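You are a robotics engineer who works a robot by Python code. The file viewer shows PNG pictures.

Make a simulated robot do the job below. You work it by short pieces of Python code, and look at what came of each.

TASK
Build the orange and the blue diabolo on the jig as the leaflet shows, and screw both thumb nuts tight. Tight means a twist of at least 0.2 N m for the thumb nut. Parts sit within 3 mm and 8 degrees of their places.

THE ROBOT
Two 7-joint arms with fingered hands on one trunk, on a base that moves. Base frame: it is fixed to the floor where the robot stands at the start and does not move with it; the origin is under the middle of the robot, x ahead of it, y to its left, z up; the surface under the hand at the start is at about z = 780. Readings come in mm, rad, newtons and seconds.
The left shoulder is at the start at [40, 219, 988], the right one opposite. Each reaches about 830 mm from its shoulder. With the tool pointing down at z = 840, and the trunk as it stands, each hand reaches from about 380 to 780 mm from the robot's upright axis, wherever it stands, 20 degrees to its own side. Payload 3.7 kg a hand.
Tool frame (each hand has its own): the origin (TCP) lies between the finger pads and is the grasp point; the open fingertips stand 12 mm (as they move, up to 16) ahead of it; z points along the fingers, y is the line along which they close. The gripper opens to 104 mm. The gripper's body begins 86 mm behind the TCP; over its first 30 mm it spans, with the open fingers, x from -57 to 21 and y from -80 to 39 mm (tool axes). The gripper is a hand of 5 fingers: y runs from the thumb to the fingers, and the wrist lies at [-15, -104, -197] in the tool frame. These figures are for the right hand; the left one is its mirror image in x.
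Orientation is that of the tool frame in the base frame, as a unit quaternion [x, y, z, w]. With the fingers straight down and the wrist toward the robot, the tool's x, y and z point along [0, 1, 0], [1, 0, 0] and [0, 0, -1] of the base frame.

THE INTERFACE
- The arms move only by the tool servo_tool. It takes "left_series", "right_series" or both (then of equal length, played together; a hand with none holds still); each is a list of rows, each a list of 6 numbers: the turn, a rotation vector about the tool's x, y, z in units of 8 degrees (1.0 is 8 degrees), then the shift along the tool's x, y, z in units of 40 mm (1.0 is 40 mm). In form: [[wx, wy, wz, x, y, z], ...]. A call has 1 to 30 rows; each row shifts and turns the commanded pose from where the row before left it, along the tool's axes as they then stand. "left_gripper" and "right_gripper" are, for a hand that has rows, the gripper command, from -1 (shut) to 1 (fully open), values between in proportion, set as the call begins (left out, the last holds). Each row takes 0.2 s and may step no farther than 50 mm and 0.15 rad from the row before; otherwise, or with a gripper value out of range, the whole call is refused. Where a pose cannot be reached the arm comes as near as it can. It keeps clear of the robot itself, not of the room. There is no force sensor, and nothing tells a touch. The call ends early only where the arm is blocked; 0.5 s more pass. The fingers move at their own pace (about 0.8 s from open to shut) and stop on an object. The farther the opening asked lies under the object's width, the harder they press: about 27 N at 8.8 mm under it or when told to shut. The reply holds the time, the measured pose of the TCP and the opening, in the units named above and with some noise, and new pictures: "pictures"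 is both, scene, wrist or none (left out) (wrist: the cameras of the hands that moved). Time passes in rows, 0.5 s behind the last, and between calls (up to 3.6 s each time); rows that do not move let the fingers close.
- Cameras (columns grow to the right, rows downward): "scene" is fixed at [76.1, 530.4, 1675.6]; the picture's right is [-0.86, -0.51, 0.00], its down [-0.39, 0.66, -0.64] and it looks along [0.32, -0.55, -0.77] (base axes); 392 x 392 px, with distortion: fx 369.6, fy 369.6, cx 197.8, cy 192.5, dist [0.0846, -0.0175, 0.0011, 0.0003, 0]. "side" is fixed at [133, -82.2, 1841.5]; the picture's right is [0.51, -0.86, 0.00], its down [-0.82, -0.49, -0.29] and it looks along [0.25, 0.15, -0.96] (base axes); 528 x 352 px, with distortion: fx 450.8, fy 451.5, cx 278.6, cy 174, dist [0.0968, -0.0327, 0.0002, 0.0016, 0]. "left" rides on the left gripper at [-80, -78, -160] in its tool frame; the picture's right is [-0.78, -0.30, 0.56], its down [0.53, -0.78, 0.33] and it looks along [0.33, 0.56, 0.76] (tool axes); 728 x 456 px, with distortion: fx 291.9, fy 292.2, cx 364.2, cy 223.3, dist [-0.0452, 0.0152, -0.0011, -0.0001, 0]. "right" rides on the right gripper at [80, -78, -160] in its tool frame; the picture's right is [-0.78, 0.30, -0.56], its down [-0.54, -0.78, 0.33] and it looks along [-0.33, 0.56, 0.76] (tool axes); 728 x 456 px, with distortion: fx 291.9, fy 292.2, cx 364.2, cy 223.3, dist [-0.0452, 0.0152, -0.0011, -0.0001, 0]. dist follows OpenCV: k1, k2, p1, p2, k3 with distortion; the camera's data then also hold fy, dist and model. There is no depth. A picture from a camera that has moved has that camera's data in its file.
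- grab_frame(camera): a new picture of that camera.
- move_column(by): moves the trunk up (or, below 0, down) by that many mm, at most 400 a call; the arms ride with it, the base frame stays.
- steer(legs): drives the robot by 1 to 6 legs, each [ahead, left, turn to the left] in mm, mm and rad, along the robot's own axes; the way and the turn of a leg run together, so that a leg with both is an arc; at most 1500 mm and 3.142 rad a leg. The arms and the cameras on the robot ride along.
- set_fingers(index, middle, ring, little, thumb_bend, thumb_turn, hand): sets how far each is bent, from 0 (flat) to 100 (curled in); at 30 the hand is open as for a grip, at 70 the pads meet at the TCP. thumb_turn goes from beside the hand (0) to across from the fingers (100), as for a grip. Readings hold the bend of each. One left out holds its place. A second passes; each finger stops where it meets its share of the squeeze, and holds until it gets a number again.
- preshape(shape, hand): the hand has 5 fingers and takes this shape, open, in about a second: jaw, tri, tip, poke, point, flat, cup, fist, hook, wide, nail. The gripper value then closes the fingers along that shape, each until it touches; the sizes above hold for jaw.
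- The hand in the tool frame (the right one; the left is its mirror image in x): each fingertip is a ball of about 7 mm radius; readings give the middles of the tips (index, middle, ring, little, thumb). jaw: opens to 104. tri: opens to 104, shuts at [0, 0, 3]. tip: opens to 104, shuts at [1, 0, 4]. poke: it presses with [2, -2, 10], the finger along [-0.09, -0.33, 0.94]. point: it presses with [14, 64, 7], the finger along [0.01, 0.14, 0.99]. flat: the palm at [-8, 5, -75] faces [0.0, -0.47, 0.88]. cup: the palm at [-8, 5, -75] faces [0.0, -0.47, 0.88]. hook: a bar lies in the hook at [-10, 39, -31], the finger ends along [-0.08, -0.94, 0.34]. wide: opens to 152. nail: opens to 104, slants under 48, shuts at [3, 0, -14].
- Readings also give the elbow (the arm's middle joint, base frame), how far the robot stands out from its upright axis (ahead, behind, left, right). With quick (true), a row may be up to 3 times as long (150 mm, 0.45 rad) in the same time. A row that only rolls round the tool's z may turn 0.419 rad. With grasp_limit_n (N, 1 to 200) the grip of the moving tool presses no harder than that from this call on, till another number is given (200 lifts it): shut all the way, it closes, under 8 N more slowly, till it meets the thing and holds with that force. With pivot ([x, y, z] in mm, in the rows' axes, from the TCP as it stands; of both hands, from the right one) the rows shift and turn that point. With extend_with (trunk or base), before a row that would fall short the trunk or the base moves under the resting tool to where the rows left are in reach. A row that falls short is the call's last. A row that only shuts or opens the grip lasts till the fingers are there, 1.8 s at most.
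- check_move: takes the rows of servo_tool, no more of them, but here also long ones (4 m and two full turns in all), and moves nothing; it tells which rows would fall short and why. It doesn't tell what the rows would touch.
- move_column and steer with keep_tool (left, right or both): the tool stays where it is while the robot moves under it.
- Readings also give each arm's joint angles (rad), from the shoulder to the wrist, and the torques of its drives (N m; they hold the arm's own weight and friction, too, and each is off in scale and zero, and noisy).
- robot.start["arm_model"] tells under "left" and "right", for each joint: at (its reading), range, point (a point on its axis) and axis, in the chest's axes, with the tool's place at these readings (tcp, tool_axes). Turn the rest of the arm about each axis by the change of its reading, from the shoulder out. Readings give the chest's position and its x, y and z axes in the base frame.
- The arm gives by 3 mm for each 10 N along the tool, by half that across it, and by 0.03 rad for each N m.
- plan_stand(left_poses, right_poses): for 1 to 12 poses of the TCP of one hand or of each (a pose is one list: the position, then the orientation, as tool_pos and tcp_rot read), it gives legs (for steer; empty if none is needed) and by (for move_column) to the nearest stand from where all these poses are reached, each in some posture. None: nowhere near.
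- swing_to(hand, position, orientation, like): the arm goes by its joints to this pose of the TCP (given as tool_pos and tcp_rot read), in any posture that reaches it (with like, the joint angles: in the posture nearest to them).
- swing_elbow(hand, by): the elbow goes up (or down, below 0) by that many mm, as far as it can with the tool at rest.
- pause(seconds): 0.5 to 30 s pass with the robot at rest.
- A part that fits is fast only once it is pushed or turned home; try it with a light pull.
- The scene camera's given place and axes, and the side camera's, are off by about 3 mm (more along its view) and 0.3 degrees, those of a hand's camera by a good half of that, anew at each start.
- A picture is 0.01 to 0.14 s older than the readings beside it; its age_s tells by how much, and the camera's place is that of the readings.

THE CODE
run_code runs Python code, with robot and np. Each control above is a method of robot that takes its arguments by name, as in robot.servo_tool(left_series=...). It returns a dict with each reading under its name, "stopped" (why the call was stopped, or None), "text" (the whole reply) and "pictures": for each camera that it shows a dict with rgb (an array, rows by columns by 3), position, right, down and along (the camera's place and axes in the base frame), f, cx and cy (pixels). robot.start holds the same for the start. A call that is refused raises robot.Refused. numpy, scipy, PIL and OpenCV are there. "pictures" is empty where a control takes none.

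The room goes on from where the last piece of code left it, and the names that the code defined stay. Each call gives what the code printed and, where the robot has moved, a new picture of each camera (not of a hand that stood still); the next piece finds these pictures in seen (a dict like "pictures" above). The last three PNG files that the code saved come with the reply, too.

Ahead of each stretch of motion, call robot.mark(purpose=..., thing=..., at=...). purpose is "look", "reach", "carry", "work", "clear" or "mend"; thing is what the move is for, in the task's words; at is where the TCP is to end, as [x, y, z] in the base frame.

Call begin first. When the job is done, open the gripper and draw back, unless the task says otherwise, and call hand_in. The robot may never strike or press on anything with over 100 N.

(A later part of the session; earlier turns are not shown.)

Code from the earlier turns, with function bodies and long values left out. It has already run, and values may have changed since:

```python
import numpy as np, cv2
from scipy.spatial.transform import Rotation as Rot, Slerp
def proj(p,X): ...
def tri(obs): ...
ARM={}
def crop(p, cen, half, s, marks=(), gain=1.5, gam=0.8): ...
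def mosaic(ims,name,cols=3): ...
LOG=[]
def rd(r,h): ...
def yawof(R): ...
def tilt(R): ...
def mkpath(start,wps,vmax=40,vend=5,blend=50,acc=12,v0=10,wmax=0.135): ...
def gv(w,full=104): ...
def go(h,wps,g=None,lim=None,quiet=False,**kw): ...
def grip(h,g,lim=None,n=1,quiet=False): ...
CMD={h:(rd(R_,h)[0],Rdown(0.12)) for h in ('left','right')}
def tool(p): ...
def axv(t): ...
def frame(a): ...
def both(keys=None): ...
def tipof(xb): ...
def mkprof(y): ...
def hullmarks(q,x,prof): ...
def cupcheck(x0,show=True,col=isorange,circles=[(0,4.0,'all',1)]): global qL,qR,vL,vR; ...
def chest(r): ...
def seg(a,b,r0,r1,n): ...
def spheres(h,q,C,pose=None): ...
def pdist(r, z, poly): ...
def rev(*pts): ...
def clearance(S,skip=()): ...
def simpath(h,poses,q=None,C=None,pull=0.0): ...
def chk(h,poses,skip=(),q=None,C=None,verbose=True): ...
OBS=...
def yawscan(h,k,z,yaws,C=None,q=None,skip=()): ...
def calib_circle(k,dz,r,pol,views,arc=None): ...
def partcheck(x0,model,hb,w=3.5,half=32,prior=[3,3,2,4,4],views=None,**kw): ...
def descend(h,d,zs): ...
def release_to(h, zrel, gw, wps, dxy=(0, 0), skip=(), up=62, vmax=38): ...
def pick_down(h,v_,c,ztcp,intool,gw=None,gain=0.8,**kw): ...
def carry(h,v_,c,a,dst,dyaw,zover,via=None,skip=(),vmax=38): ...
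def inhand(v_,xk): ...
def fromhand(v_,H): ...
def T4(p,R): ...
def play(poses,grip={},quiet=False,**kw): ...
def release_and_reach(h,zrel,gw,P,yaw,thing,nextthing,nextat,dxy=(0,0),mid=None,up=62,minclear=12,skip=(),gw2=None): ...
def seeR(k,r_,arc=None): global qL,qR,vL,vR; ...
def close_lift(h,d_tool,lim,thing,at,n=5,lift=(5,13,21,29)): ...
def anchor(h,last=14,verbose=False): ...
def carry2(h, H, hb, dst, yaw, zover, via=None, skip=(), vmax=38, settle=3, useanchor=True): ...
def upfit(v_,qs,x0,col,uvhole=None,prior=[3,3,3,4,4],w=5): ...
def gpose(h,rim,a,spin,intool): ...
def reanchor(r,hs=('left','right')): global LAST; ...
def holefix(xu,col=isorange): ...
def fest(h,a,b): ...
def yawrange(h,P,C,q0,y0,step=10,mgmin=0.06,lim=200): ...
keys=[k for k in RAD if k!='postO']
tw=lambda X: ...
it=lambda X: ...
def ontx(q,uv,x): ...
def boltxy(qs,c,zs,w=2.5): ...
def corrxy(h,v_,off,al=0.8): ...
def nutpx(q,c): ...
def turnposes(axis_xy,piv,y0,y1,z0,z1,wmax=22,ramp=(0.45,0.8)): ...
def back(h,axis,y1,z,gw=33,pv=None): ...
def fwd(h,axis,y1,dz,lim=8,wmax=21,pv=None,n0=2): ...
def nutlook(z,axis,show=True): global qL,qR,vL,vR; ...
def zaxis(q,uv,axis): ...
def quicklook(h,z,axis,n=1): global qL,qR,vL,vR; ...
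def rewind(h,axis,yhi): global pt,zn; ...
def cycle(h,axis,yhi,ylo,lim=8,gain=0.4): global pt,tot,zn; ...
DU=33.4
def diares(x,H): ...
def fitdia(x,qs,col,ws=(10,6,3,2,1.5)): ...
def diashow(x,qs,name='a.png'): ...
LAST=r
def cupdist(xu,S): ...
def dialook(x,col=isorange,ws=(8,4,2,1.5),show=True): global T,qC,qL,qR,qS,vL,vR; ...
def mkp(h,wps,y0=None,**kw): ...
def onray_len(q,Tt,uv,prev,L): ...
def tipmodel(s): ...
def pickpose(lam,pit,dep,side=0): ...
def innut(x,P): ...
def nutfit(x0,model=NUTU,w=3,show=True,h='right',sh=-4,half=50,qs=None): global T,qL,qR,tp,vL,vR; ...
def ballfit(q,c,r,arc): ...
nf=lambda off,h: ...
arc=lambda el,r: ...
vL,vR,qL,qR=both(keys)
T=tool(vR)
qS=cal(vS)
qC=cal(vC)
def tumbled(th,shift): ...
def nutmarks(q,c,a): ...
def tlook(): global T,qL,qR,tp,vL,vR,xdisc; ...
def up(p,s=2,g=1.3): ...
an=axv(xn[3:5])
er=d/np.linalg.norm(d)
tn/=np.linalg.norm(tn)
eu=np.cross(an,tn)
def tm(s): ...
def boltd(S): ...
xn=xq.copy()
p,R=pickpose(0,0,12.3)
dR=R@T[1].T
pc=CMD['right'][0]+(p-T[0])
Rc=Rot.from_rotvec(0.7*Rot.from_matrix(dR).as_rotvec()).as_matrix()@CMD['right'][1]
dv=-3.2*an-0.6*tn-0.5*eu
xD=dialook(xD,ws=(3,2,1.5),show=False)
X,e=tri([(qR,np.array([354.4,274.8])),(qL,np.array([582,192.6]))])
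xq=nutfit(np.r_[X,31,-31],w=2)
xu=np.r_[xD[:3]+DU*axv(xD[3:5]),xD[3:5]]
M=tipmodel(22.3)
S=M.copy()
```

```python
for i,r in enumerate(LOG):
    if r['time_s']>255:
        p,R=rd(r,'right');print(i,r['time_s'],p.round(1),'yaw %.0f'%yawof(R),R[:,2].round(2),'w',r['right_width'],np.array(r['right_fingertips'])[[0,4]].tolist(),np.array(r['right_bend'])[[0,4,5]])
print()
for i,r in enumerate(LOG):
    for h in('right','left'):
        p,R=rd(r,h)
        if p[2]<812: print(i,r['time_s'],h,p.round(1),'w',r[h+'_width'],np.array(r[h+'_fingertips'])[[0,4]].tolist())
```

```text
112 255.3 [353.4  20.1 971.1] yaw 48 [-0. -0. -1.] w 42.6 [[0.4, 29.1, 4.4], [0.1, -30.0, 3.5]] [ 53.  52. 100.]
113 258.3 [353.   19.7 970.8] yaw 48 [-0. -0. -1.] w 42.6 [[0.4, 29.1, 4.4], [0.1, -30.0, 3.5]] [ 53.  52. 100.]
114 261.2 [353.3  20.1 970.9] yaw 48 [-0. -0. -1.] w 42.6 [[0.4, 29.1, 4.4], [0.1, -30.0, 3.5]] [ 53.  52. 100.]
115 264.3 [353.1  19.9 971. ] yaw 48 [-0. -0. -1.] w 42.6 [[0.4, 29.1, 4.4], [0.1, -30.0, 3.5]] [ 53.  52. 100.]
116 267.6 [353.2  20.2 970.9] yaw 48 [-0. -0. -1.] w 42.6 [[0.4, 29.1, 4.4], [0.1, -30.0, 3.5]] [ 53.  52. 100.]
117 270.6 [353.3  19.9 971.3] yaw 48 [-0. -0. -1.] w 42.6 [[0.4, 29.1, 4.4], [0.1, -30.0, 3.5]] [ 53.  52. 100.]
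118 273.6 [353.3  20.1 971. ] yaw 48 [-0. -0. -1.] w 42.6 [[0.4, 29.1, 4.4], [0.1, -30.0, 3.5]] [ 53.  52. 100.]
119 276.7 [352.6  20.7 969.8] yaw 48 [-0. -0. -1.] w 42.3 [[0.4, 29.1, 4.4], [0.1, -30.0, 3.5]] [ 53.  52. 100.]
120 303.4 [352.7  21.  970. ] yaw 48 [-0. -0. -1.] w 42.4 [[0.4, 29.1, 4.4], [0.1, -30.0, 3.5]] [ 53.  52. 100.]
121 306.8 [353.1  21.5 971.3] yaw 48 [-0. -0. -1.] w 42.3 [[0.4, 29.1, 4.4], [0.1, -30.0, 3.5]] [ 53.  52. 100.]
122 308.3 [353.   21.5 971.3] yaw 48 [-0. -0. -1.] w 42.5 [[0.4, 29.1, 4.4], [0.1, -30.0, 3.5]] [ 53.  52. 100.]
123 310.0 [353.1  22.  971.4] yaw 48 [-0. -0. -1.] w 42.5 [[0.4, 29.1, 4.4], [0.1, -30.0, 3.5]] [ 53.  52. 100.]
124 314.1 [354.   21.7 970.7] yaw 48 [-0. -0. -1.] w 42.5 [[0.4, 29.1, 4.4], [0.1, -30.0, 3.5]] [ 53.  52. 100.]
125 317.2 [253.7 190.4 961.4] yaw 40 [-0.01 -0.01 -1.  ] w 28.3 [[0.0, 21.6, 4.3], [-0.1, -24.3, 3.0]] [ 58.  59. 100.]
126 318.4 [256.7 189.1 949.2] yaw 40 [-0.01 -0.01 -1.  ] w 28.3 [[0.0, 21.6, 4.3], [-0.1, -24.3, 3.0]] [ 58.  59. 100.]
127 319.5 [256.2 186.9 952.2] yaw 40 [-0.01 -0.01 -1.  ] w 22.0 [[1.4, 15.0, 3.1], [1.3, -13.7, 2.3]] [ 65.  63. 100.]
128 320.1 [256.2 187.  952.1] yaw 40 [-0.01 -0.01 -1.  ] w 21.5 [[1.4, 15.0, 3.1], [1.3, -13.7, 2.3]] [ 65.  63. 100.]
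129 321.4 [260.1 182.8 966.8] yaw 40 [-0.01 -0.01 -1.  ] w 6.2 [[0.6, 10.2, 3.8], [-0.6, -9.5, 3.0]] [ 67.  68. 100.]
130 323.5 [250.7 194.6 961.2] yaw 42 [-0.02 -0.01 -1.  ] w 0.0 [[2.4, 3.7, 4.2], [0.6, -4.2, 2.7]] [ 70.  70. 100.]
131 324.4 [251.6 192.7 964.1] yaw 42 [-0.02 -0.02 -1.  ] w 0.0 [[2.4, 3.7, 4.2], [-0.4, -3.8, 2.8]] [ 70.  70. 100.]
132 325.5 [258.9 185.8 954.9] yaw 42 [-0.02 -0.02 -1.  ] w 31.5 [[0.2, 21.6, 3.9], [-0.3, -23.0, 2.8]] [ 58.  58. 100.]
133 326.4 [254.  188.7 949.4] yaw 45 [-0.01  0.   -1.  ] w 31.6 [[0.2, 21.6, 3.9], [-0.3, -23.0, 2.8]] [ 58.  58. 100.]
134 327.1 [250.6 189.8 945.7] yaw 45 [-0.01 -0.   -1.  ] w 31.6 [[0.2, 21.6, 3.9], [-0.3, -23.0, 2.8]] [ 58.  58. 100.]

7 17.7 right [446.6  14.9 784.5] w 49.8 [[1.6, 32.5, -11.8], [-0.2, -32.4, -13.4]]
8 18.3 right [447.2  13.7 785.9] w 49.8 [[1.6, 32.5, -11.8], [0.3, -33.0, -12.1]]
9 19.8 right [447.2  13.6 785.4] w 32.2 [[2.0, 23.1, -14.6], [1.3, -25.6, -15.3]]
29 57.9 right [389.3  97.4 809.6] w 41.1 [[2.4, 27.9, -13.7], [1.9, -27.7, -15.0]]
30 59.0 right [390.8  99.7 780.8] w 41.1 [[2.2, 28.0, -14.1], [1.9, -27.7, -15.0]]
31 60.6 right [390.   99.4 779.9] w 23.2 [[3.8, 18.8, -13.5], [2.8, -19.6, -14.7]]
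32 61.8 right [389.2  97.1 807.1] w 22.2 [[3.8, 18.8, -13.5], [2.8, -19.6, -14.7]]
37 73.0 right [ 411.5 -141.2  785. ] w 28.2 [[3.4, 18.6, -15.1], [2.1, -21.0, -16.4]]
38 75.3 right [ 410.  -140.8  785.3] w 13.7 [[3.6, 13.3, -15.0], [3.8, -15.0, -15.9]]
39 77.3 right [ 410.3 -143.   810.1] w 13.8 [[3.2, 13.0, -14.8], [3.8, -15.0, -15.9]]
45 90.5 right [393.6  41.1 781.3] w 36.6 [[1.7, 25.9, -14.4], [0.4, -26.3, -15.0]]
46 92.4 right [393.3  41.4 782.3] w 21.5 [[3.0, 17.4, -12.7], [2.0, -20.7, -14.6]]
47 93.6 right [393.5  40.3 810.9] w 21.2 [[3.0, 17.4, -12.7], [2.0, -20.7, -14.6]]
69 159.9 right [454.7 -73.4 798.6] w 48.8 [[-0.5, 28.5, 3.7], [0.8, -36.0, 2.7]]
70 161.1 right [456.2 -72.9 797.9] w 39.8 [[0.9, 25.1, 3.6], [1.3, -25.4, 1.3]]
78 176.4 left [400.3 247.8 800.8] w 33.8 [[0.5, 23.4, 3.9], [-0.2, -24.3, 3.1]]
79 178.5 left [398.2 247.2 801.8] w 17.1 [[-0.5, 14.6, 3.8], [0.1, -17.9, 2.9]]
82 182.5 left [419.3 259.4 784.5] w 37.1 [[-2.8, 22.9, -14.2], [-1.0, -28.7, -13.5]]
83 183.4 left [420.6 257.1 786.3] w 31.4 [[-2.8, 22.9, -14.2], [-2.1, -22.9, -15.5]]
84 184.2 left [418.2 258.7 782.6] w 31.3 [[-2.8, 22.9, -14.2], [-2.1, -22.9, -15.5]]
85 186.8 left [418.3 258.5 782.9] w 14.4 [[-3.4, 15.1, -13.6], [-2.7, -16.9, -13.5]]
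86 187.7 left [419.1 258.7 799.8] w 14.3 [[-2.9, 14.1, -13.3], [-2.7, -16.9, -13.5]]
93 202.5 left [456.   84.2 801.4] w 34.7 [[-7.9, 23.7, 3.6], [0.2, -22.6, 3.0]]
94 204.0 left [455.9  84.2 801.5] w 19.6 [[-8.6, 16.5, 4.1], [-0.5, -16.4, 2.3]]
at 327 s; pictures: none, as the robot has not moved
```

```python
grip('right',-1,lim=5,n=1)
xq=nutfit(xq,w=3)
xD=dialook(xD,ws=(3,2,1.5),show=False)
```

```text
right pos [250.7 189.7 945.8] yaw 45.1 tilt [-0.41 -0.08] err [-2.    0.76 -2.93] w 21.2 q [ 1.89  0.11 -1.29  1.98 -1.74  1.45 -2.  ]
   tips [[0.4, 17.3, 4.4], [-9.1, -3.9, -47.3], [-23.9, -7.5, -55.0], [-35.4, -8.1, -62.5], [0.0, -19.5, 3.2]] bend [61.0, 93.0, 95.0, 96.0, 61.0, 100.0]
[252.19 189.36 947.25] [251.03 189.62 945.65  25.36 -40.67] [(0, 0, 3.35, 11, 0.4, 0.41), (0, 0, 7.95, 11, -0.27, 0.29), (0, -5.8, 12.5, 6, -0.04, 0.55), (0, -16, 12.4, 14, -0.16, 0.32), (1, 0, 3.35, 9, -0.14, 0.51), (1, 0, 7.95, 15, 0.17, 0.44), (1, -5.8, 12.5, 8, 0.09, 0.54), (1, -16, 12.4, 10, 0.11, 0.58)] 
tips in nut [[ 17.18  -2.71  10.82]
 [-18.62  -1.44  19.31]]
tcp [ 339.79  298.43 1015.51] dia [268.27 173.03 877.59  -7.59   4.7 ] e 0.19 tilt 8.9 dir 148 head top [271.43 171.08 853.88]
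at 329 s; pictures: scene, right, side, a.png
```

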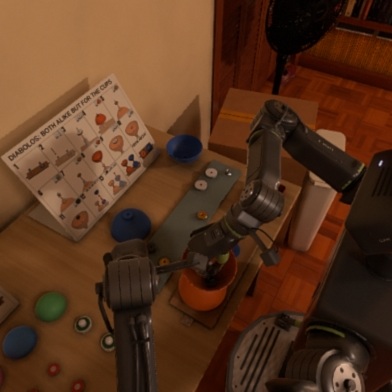

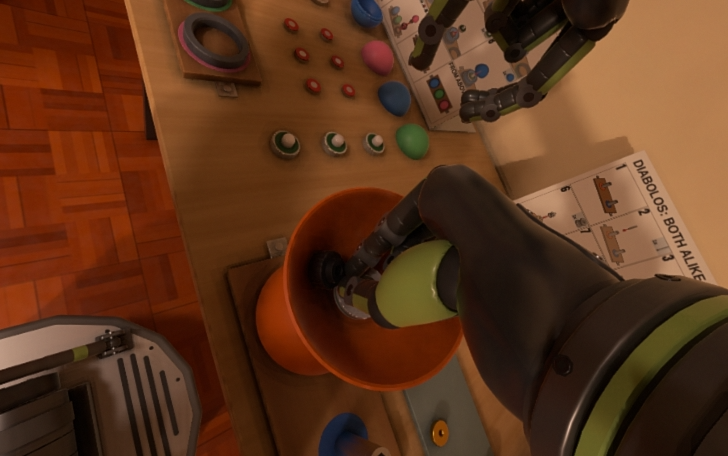

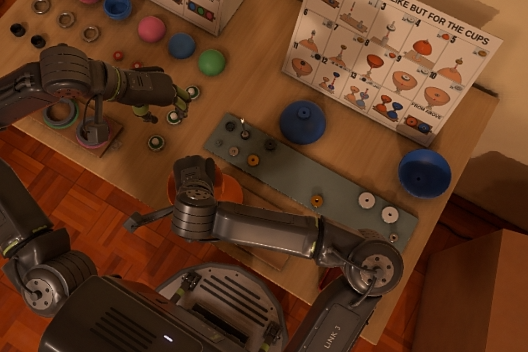

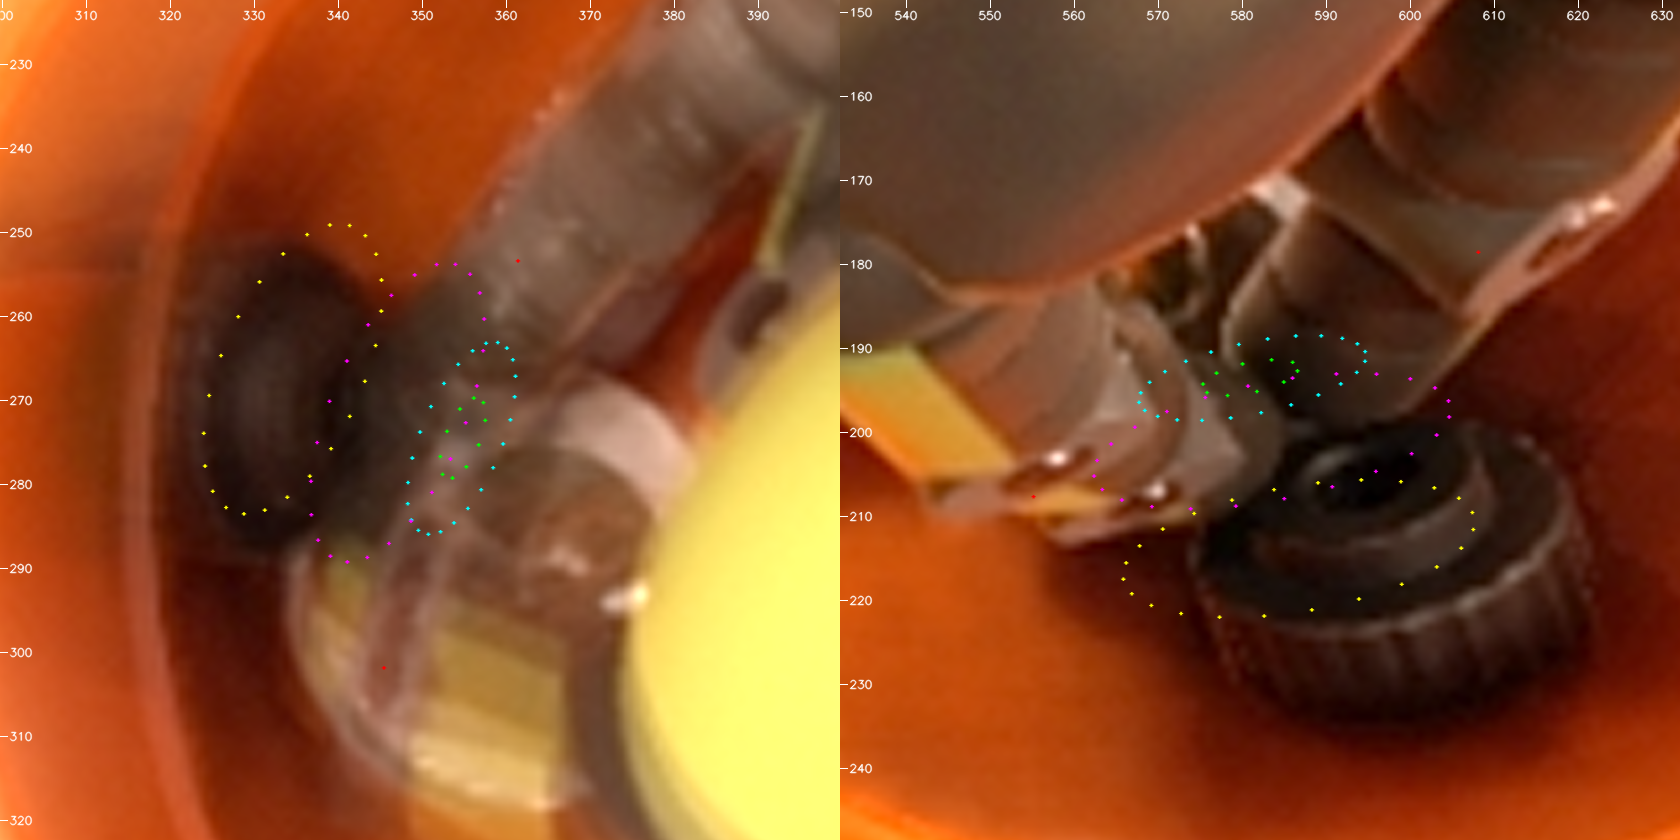

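```python
xD=dialook(xD,ws=(4,3,2,1.5),show=False)
vL,vR,qL,qR=both(keys);T=tool(vR)
mosaic([crop(qR,(350,275),60,7,[],2.4),crop(qL,(590,200),60,7,[],2.4)],'a.png')
diashow(xD,[qR,qL,qS,qC]) if False else None
r=robot.grab_frame(camera='right');print({k:r[k] for k in r if k in('time_s','right_width','right_fingertips')})
```

```text
tcp [ 339.83  298.32 1015.45] dia [267.27 173.85 879.38  -8.34   5.21] e 0.20 tilt 9.8 dir 148 head top [270.73 171.69 855.73]
{}
at 329 s; pictures: a.png
```

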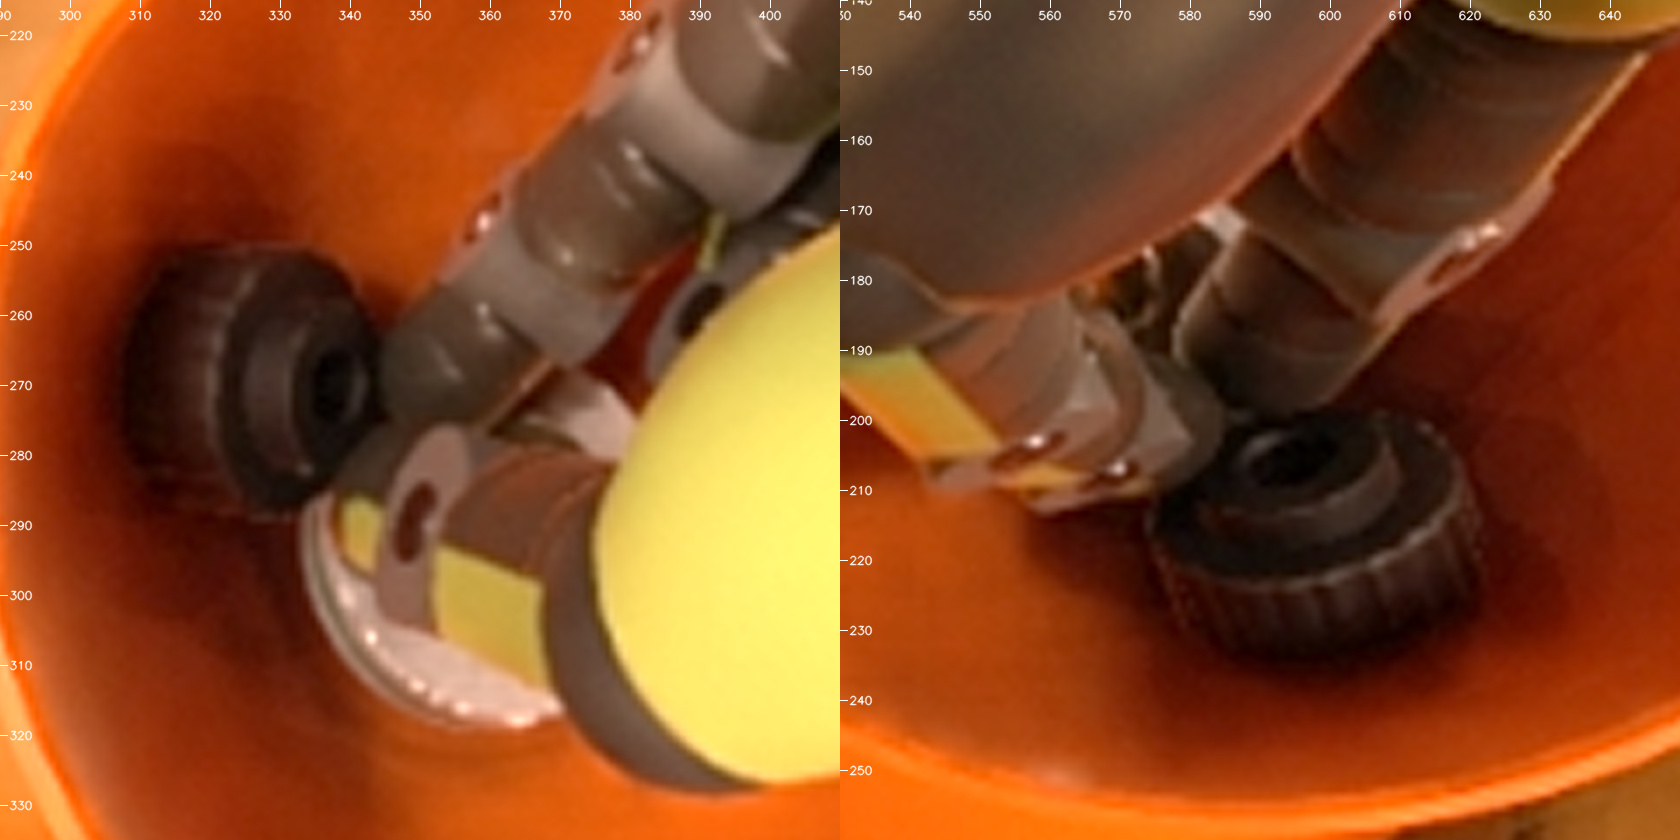

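```python
p0,R0c=CMD['right']
robot.mark(purpose='mend',thing='orange diabolo',at=[265,181,962])
P=[(p0+np.array([13.2,-8.3,0])*t+[0,0,4.5*t],R0c) for t in (0.08,0.22,0.4,0.58,0.76,0.9,1)]
P+=[(P[-1][0]+[0,0,z],R0c) for z in(2,6,11,15)]
play({'right':P})
xD=dialook(np.r_[272.3,171.2,879.1,0,0],ws=(8,4,2,1.5),show=False)
vL,vR,qL,qR=both(keys);T=tool(vR)
c=np.array([255.5,187.5,948])
mosaic([crop(q,proj(q,c)[0],60,7,[],2.4) for q in(qR,qL)],'a.png')
```

```text
right pos [267.7 182.4 967.7] yaw 45.1 tilt [-0.41 -0.08] err [ 1.8   1.76 -0.53] w 0.0 q [ 1.9   0.14 -1.26  1.92 -1.69  1.46 -2.07]
   tips [[1.2, 3.7, 3.8], [-7.8, -4.5, -50.4], [-25.3, -6.9, -58.6], [-35.9, -8.1, -64.7], [-1.3, -5.7, 4.4]] bend [70.0, 95.0, 97.0, 98.0, 70.0, 100.0]
tcp [ 339.84  298.35 1015.48] dia [273.32 175.86 879.59   2.18   8.41] e 0.24 tilt 8.7 dir 76 head top [272.41 172.35 855.86]
at 332 s; pictures: scene, right, side, a.png
```

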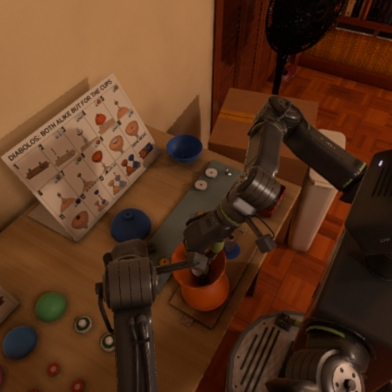

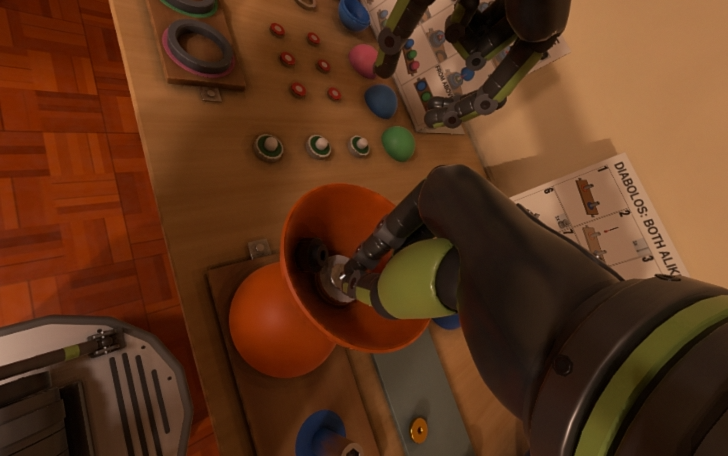

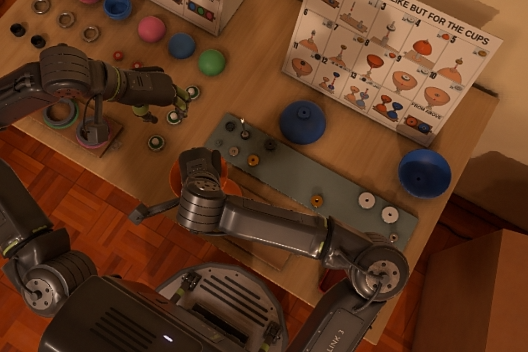

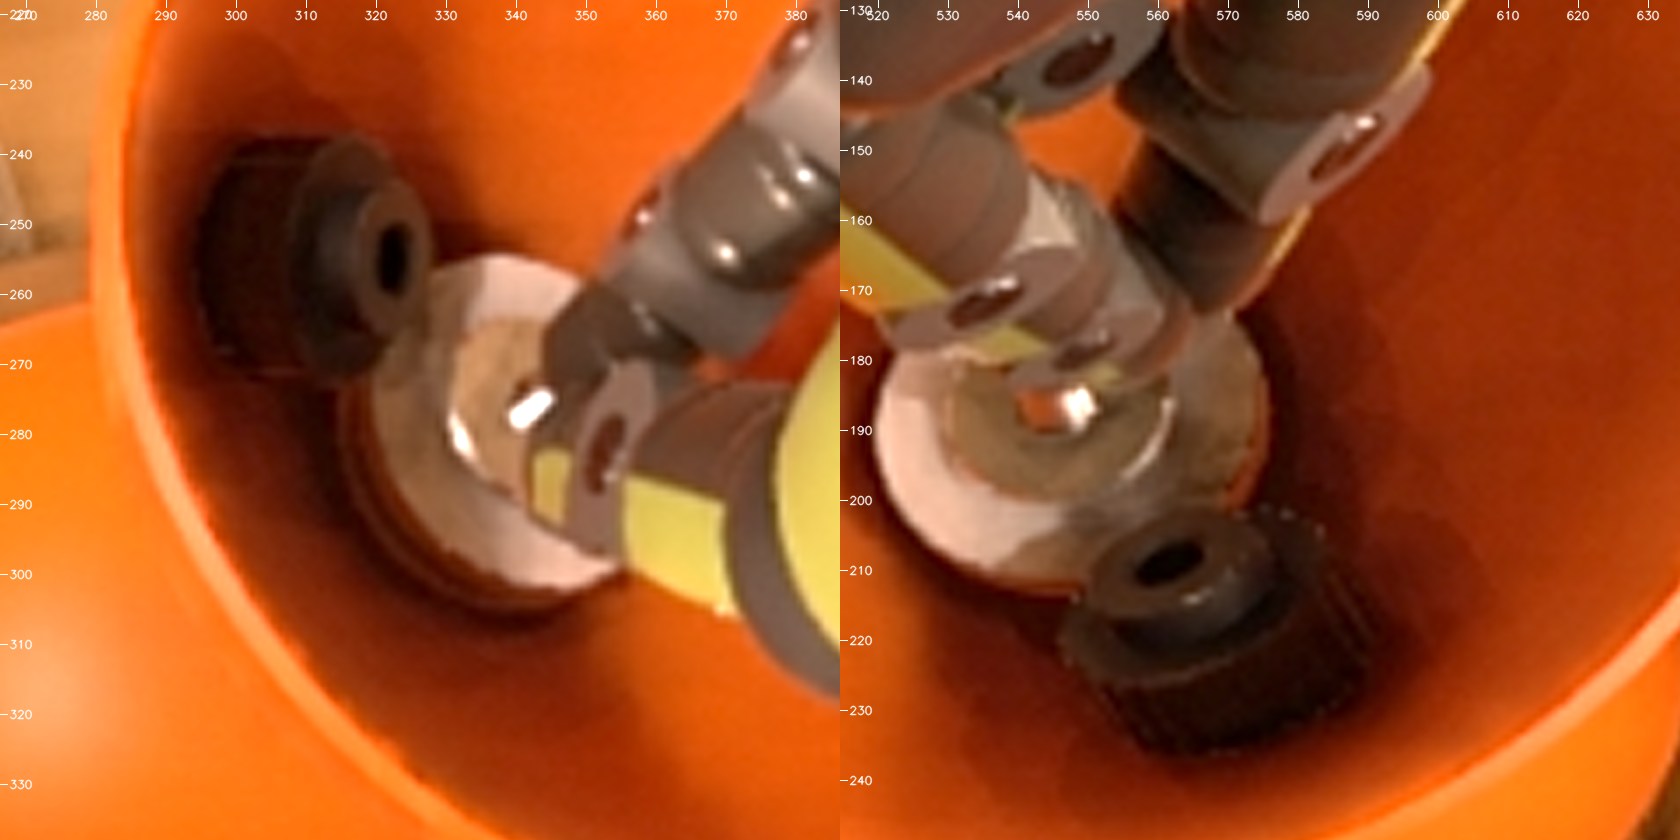

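```python
for k in range(2): xD=dialook(xD,ws=(4,3,2,1.5),show=(k==1))
```

```text
tcp [ 339.85  298.34 1015.49] dia [273.25 175.93 879.59   2.15   8.71] e 0.21 tilt 9.0 dir 76 head top [272.35 172.29 855.89]
tcp [ 339.85  298.34 1015.48] dia [273.25 175.92 879.6    2.14   8.71] e 0.21 tilt 9.0 dir 76 head top [272.36 172.29 855.9 ]
at 332 s; pictures: a.png
```

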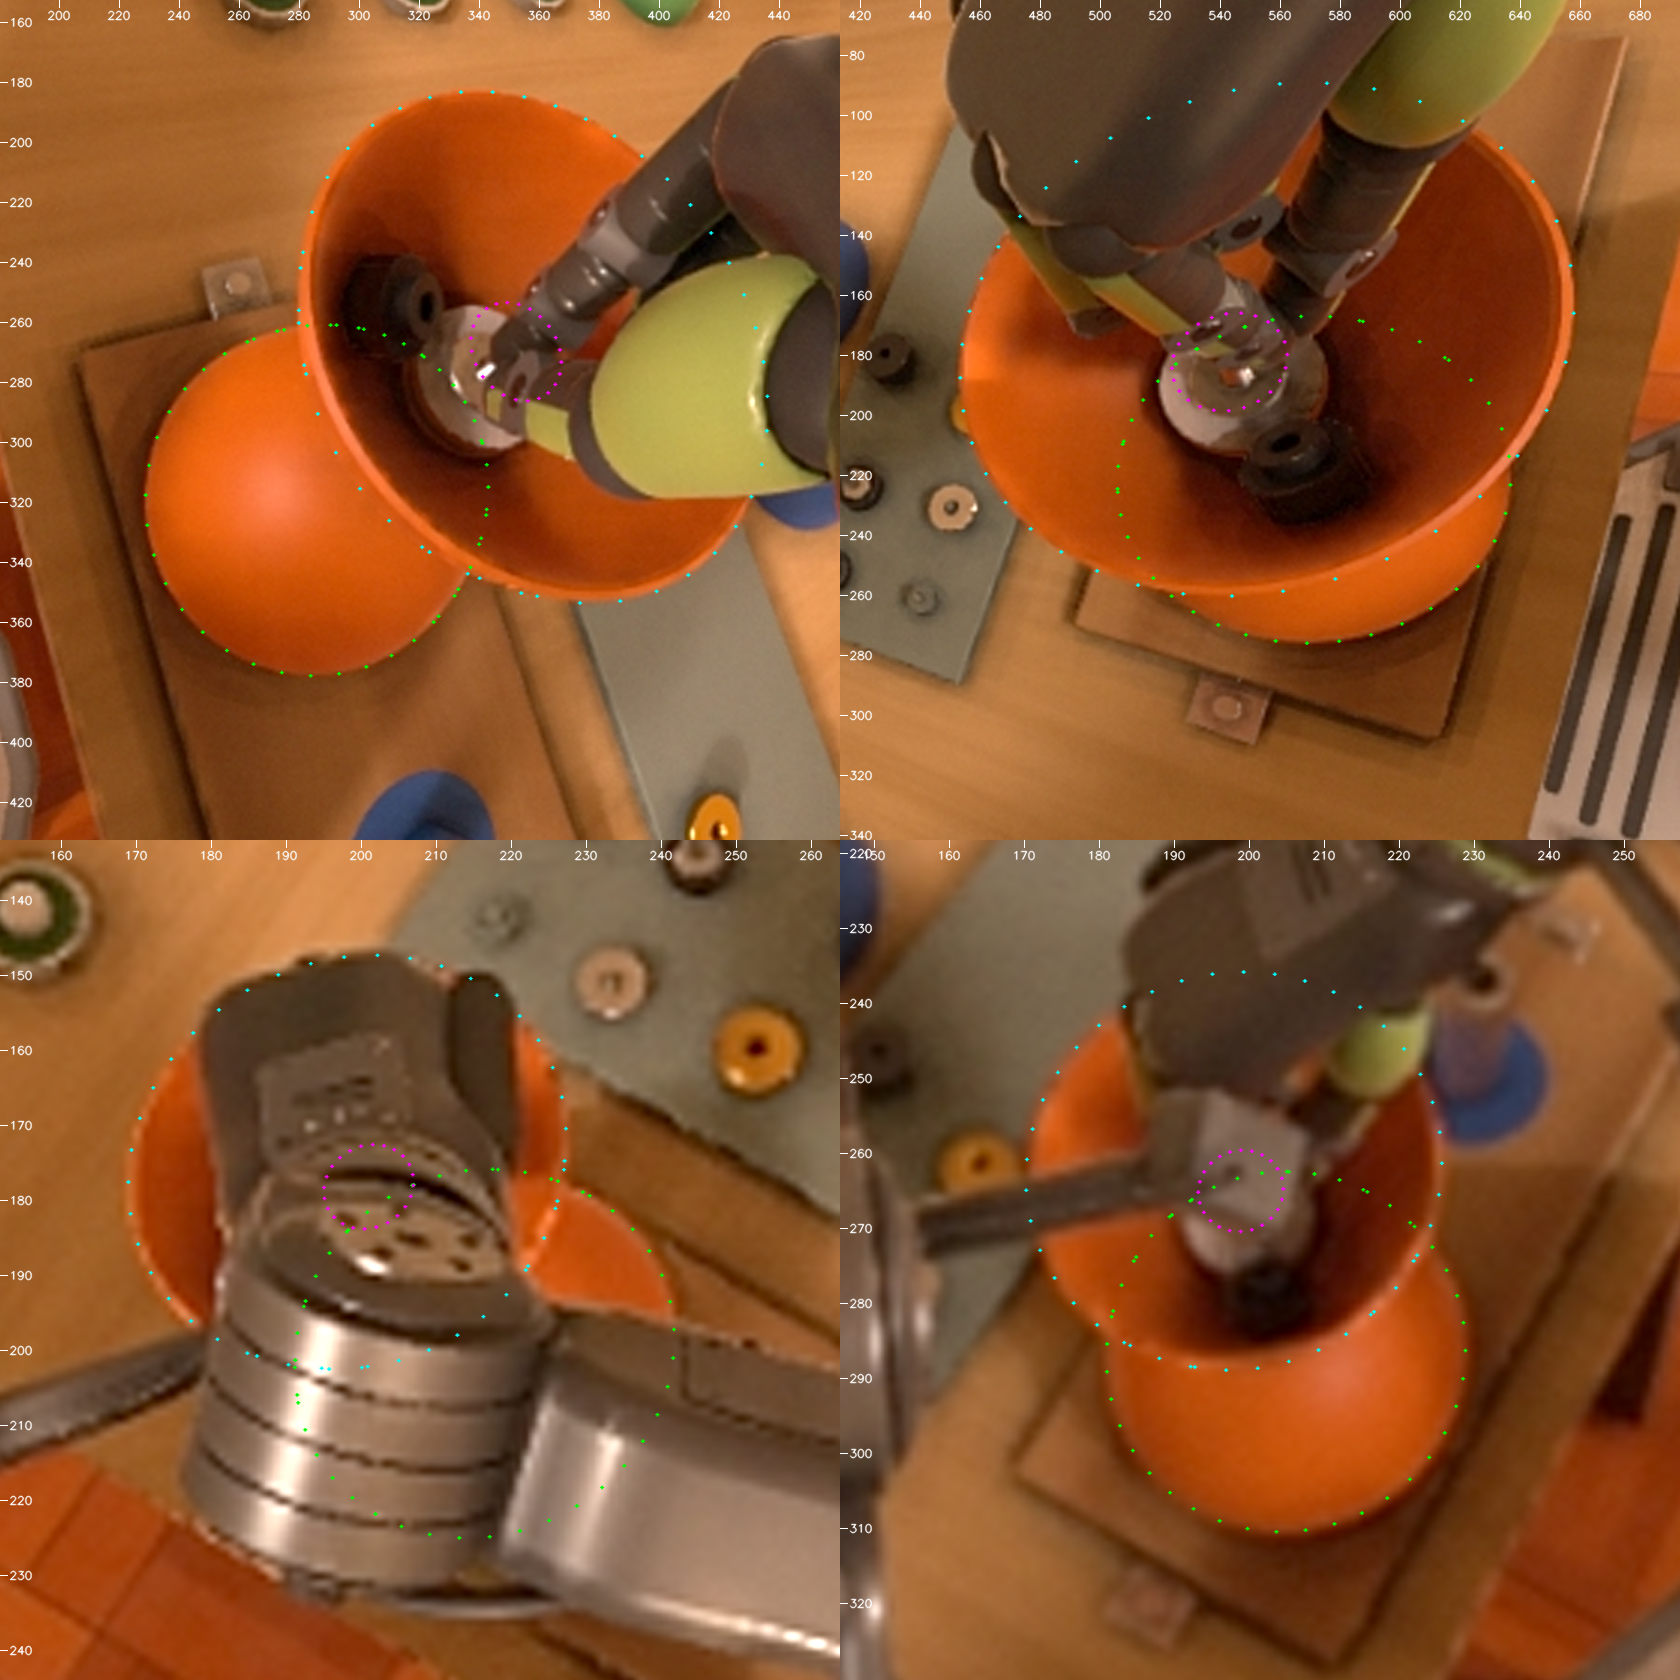

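```python
vL,vR,qL,qR=both(keys);T=tool(vR)
X,e=tri([(qR,np.array([322.4,255.0])),(qL,np.array([561.5,208.7]))]);print(X,e)
xq=nutfit(np.r_[X,25,-30],w=3)
aD=axv(xD[3:5]);F=frame(aD)
x0D=np.array([272.3,171.3,879.1]);nU=x0D+F.T@(xq[:3]-xD[:3]);aU=F.T@axv(xq[3:5]);d=nU-x0D
print('upright nut',nU,aU,'r %.1f az %.0f'%(np.hypot(*d[:2]),np.degrees(np.arctan2(d[1],d[0]))),'axis az %.0f tilt %.0f'%(np.degrees(np.arctan2(-aU[1],-aU[0])),np.degrees(np.arccos(aU[2]))))
def setnut(x):
    global xn,an,tn,eu,er
    xn=x.copy();an=axv(xn[3:5]);er=-np.r_[an[:2],0];er/=np.linalg.norm(er);tn=np.cross(er,[0,0,1.]);eu=np.cross(an,tn)
def tipmodel(s):
    k=s-29.5
    return np.array([[0.3,s-0.5,4.2,7],[1,35.7+k*0.8,-10,7],[2,38.6+k*0.45,-35,8],[0.2,-s-0.5,3.1,7.5],[0,-40.4-k*0.8,-19,9],[0,-45-k*0.4,-50,13],[0.2,-s+3.5,13.6,0.5],[0.3,s-4.5,14.7,0.5],[-10,18,-33,9],[-25,14,-42,9],[-38,10,-52,9],[-46,10,-85,12]],float)
def tm(s):
    M=tipmodel(s);out=[M[[6,7]]+[5,0,0,0],M[[6,7]]-[5,0,0,0],M[8:]]
    for a,b in((0,1),(1,2),(3,4),(4,5)): out.append(M[a]+(M[b]-M[a])*np.linspace(0,1,5)[:,None])
    out.append([[-9.1,-3.9,-47.3,7],[-23.9,-7.5,-55,7],[-35.4,-8.1,-62.5,7]])
    return np.concatenate(out)
def place(M,p,R):
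    S=M.copy();S[:,:3]=M[:,:3]@R.T+p;return S
setnut(np.r_[nU,np.degrees(np.arctan(aU[:2]/aU[2]))]);xu0=np.r_[x0D+[0,0,DU],0,0]
for lam in(20,25,30,35):
    for dep in(15.7,26):
        p,R=pickpose(lam,0,dep);S=place(tm(22.3),p,R);dd=cupdist(xu0,S)[0]
        print(lam,dep,p.round(1),'nails',dd[:4].round(1),'curled',dd[4:8].min().round(1),'fingers',dd[8:28].min().round(1),'bolt',boltd(S).min().round(1))
    w,sim=chk('right',[(p,R)]*4,skip=('O',),verbose=False);print('   ',w,sim[-1][0].round(2),sim[-1][1:3])
print(OBS.keys());print(ARM['right']['rng'] if 'ARM' in globals() else '')
```

```text
[259.57 203.4  946.27] [0.3  0.11 0.15 0.27]
[267.49 182.71 968.07] [259.85 203.24 946.05  29.15 -23.75] [(0, 0, 3.35, 23, -0.36, 0.58), (0, 0, 7.95, 30, -0.05, 0.66), (0, -5.8, 12.5, 11, 0.23, 0.3), (0, -16, 12.4, 16, 0.51, 0.51), (1, 0, 3.35, 23, -0.03, 0.22), (1, 0, 7.95, 31, -0.04, 0.19), (1, -5.8, 12.5, 13, 0.51, 0.58), (1, -16, 12.4, 10, 0.37, 0.42)] 
tips in nut [[ -7.26  -4.65  41.23]
 [-16.76  -6.82  41.58]]
upright nut [256.37 188.28 948.37] [ 0.43 -0.48  0.77] r 23.3 az 133 axis az 132 tilt 40
20 15.7 [258.  188.  951.5] nails [2.7 1.8 5.  4.1] curled 18.1 fingers 4.1 bolt 22.2
20 26 [262.4 183.  959.4] nails [12.1 11.3 14.2 13.3] curled 18.2 fingers 12.6 bolt 19.3
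    {'arm': (84,), 'table': (141, 0, 4), 'B': (163, 3, 40), 'b2': (163, 3, 41)} [ 1.73  0.27 -1.2   1.99 -1.68  1.28 -1.96] (np.float64(1.423834370249408e-13), np.float64(0.5267101012333448))
25 15.7 [258.2 187.8 951.3] nails [2.8 1.9 4.5 3.6] curled 13.3 fingers 4.1 bolt 22.2
25 26 [262.5 182.8 959.3] nails [12.3 11.4 13.8 12.9] curled 12.4 fingers 12.6 bolt 19.3
    {'arm': (86,), 'table': (131, 1, 4), 'b2': (159, 0, 41), 'B': (159, 0, 40)} [ 1.67  0.3  -1.18  1.99 -1.67  1.24 -1.96] (np.float64(7.638422971152142e-14), np.float64(0.5187590874827559))
30 15.7 [258.3 187.6 951.2] nails [3.  2.1 4.1 3.2] curled 9.3 fingers 4.1 bolt 21.4
30 26 [262.7 182.6 959.1] nails [12.5 11.6 13.4 12.5] curled 6.8 fingers 12.3 bolt 19.3
    {'arm': (89,), 'table': (120, 1, 4), 'b2': (155, 0, 41), 'B': (156, 3, 40)} [ 1.62  0.33 -1.16  2.   -1.65  1.19 -1.97] (np.float64(2.0294966434910583e-13), np.float64(0.5118504106434445))
35 15.7 [258.5 187.4 951. ] nails [3.2 2.3 3.7 2.8] curled 5.8 fingers 4.1 bolt 19.7
35 26 [262.9 182.4 958.9] nails [12.7 11.8 13.  12.2] curled 1.9 fingers 11.6 bolt 19.2
    {'arm': (92,), 'table': (109, 1, 7), 'b2': (152, 3, 41), 'B': (152, 3, 40)} [ 1.56  0.36 -1.14  2.01 -1.64  1.14 -1.97] (np.float64(2.2256248272567727e-13), np.float64(0.5060430426174474))
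dict_keys(['O', 'B', 'b2', 'blueDome', 'blUp'])
[[-1.15  2.97]
 [-0.4   2.57]
 [-2.57  2.57]
 [ 0.03  2.51]
 [-2.86  2.86]
 [-2.01  2.01]
 [-3.    3.  ]]
at 332 s; pictures: a.png
```

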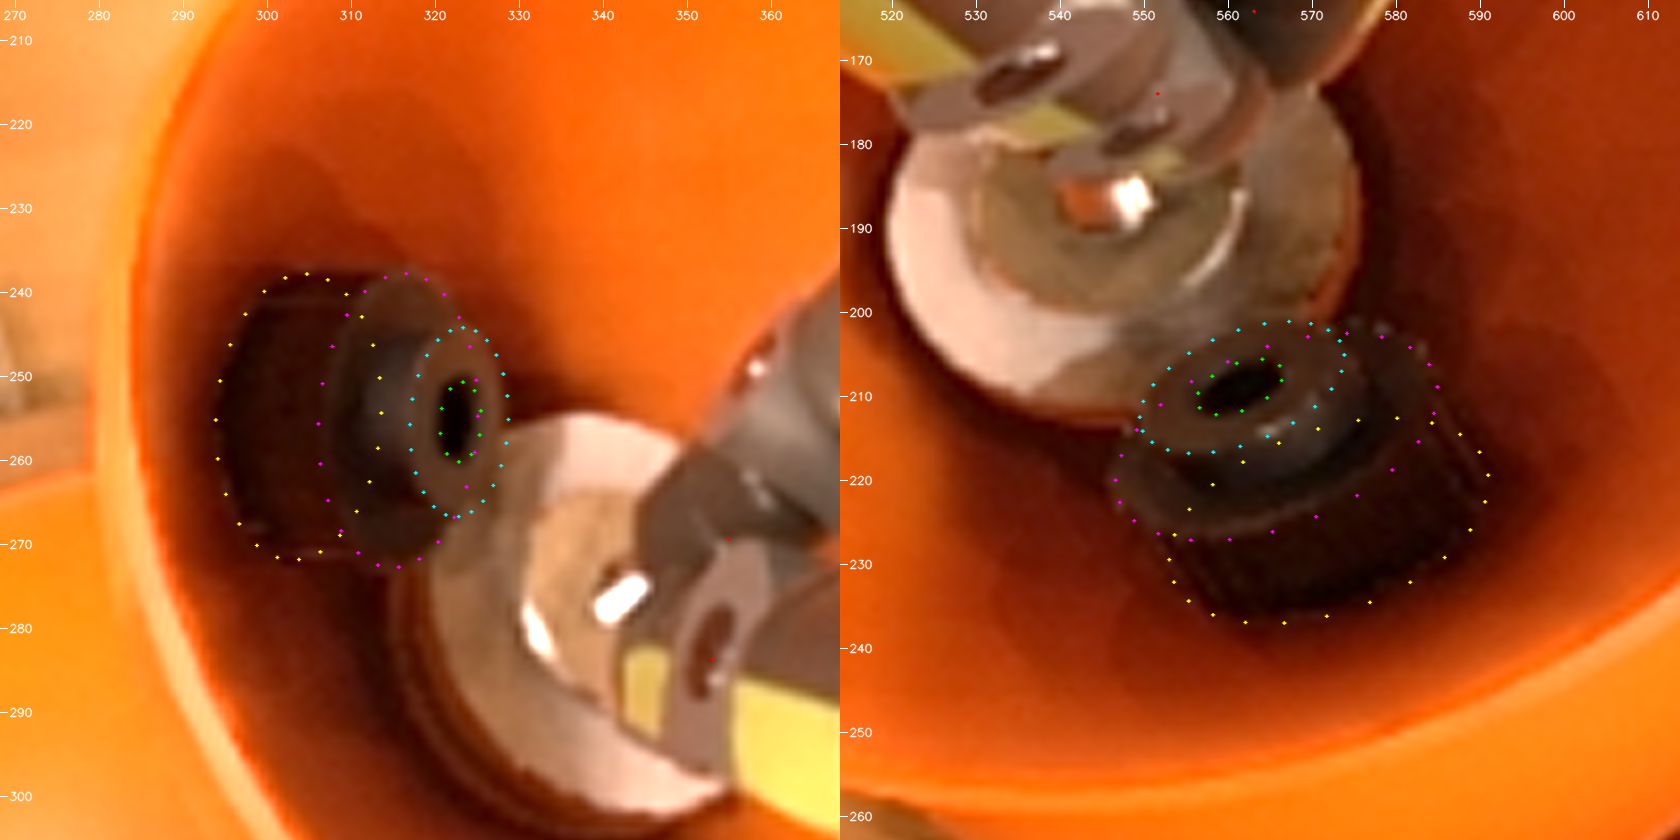

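```python
Rv=T[1]
for s in(4.7,22.3):
    M=tm(s);best=[]
    for dx in np.arange(-20,24,2.):
        for dy in np.arange(-60,0,.5)[::-1]:
            p=np.array([T[0][0]+dx,T[0][1]+dy,968]);S=place(M,p,Rv);dd=cupdist(xu0,S)[0]
            if dd.min()<1.0:
                j=dd.argmin();d=S[j,:2]-x0D[:2];best.append((dx,dy,int(j),round(np.degrees(np.arctan2(d[1],d[0]))%360),S[j,2].round()));break
    print(s,[tuple(float(a) for a in b) for b in best if abs(b[3]-256)<9])
    xuL=np.r_[xD[:3]+DU*aD,xD[3:5]];print('now',cupdist(xuL,place(M,T[0],Rv))[0].min())
```

```text
4.7 [(-2.0, -47.0, 21.0, 249.0, 982.0), (0.0, -47.5, 21.0, 251.0, 982.0), (2.0, -48.0, 21.0, 253.0, 982.0), (4.0, -49.0, 21.0, 256.0, 982.0), (6.0, -49.5, 21.0, 258.0, 982.0), (8.0, -49.5, 21.0, 260.0, 982.0), (10.0, -50.0, 21.0, 263.0, 982.0)]
now 14.578130400305657
22.3 [(8.0, -36.0, 21.0, 248.0, 982.0), (10.0, -37.0, 20.0, 252.0, 976.0), (12.0, -37.5, 20.0, 254.0, 976.0), (14.0, -38.0, 20.0, 257.0, 976.0), (16.0, -38.5, 20.0, 259.0, 976.0), (18.0, -39.0, 20.0, 262.0, 976.0), (20.0, -39.0, 20.0, 264.0, 976.0)]
now 2.6236883814825873
at 332 s; pictures: none, as the robot has not moved
```

```python
off=CMD['right'][0]-T[0];print(off)
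p1=np.array([T[0][0]+13,T[0][1]-36,968])+off*[0.5,0.5,0]
A=mkpath(CMD['right'],[(p1,CMD['right'][1])],vmax=6,v0=4,vend=2,acc=2)
ph,Rh=pickpose(25,0,26);ph=ph+2.5*eu
B=mkpath(A[-1],[(ph,Rh)],vmax=12,v0=5,vend=3,acc=4,wmax=0.1)
for p,R in B:
    S=place(tm(22.3),p,R);print(p.round(1),cupdist(xu0,S)[0].min().round(1),boltd(S).min().round(1))
chk('right',A+B,skip=('O',))
robot.mark(purpose='mend',thing='orange diabolo',at=[float(a) for a in ph])
play({'right':A+[A[-1]]+B},{'right':gv(32)},grasp_limit_n=10)
xD=dialook(np.r_[272.3,171.2,879.1,0,0],ws=(8,4,2,1.5),show=False)
xq=nutfit(xn,w=4)
```

```text
[-1.59 -2.07  0.17]
[277.6 150.2 967.2] 3.3 11.4
[274.3 157.  965.9] 6.7 7.7
[270.5 164.9 964.4] 9.3 9.5
[267.2 171.9 963.1] 11.3 11.6
[264.5 177.5 962.1] 12.4 16.1
[262.6 181.6 961.4] 12.8 19.1
[261.3 184.3 960.9] 11.3 21.0
right rows 15 ikerr 0.0 margin 0.52 {'arm': (78,), 'table': (138, 14, 4), 'B': (158, 7, 40), 'b2': (161, 14, 41)}
right pos [261.  183.8 961.4] yaw 41.4 tilt [-15.98  18.14] err [-0.27 -0.47  0.55] w 32.3 q [ 1.68  0.29 -1.18  2.   -1.67  1.25 -1.95]
   tips [[0.4, 22.8, 4.0], [-8.0, -4.0, -46.7], [-25.0, -6.6, -54.6], [-35.4, -8.1, -61.9], [0.7, -24.2, 3.2]] bend [57.0, 93.0, 95.0, 96.0, 57.0, 100.0]
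tcp [ 339.92  298.29 1015.37] dia [271.97 170.87 878.48   0.22  -0.11] e 0.20 tilt 0.3 dir -27 head top [271.87 170.92 854.48]
[261.48 184.71 961.58] [255.94 188.07 947.71  36.29 -35.79] [(0, 0, 3.35, 13, 0.06, 0.92), (0, 0, 7.95, 29, -0.06, 0.42), (0, -5.8, 12.5, 12, 0.53, 0.56), (0, -16, 12.4, 12, -0.16, 0.36), (1, 0, 3.35, 22, -0.17, 0.22), (1, 0, 7.95, 24, 0.01, 0.7), (1, -5.8, 12.5, 14, 0.05, 0.13), (1, -16, 12.4, 4, -0.15, 1.12)] 
tips in nut [[ 24.18   4.54  27.51]
 [-22.79   5.17  25.69]]
at 335 s; pictures: scene, right, side, a.png
```

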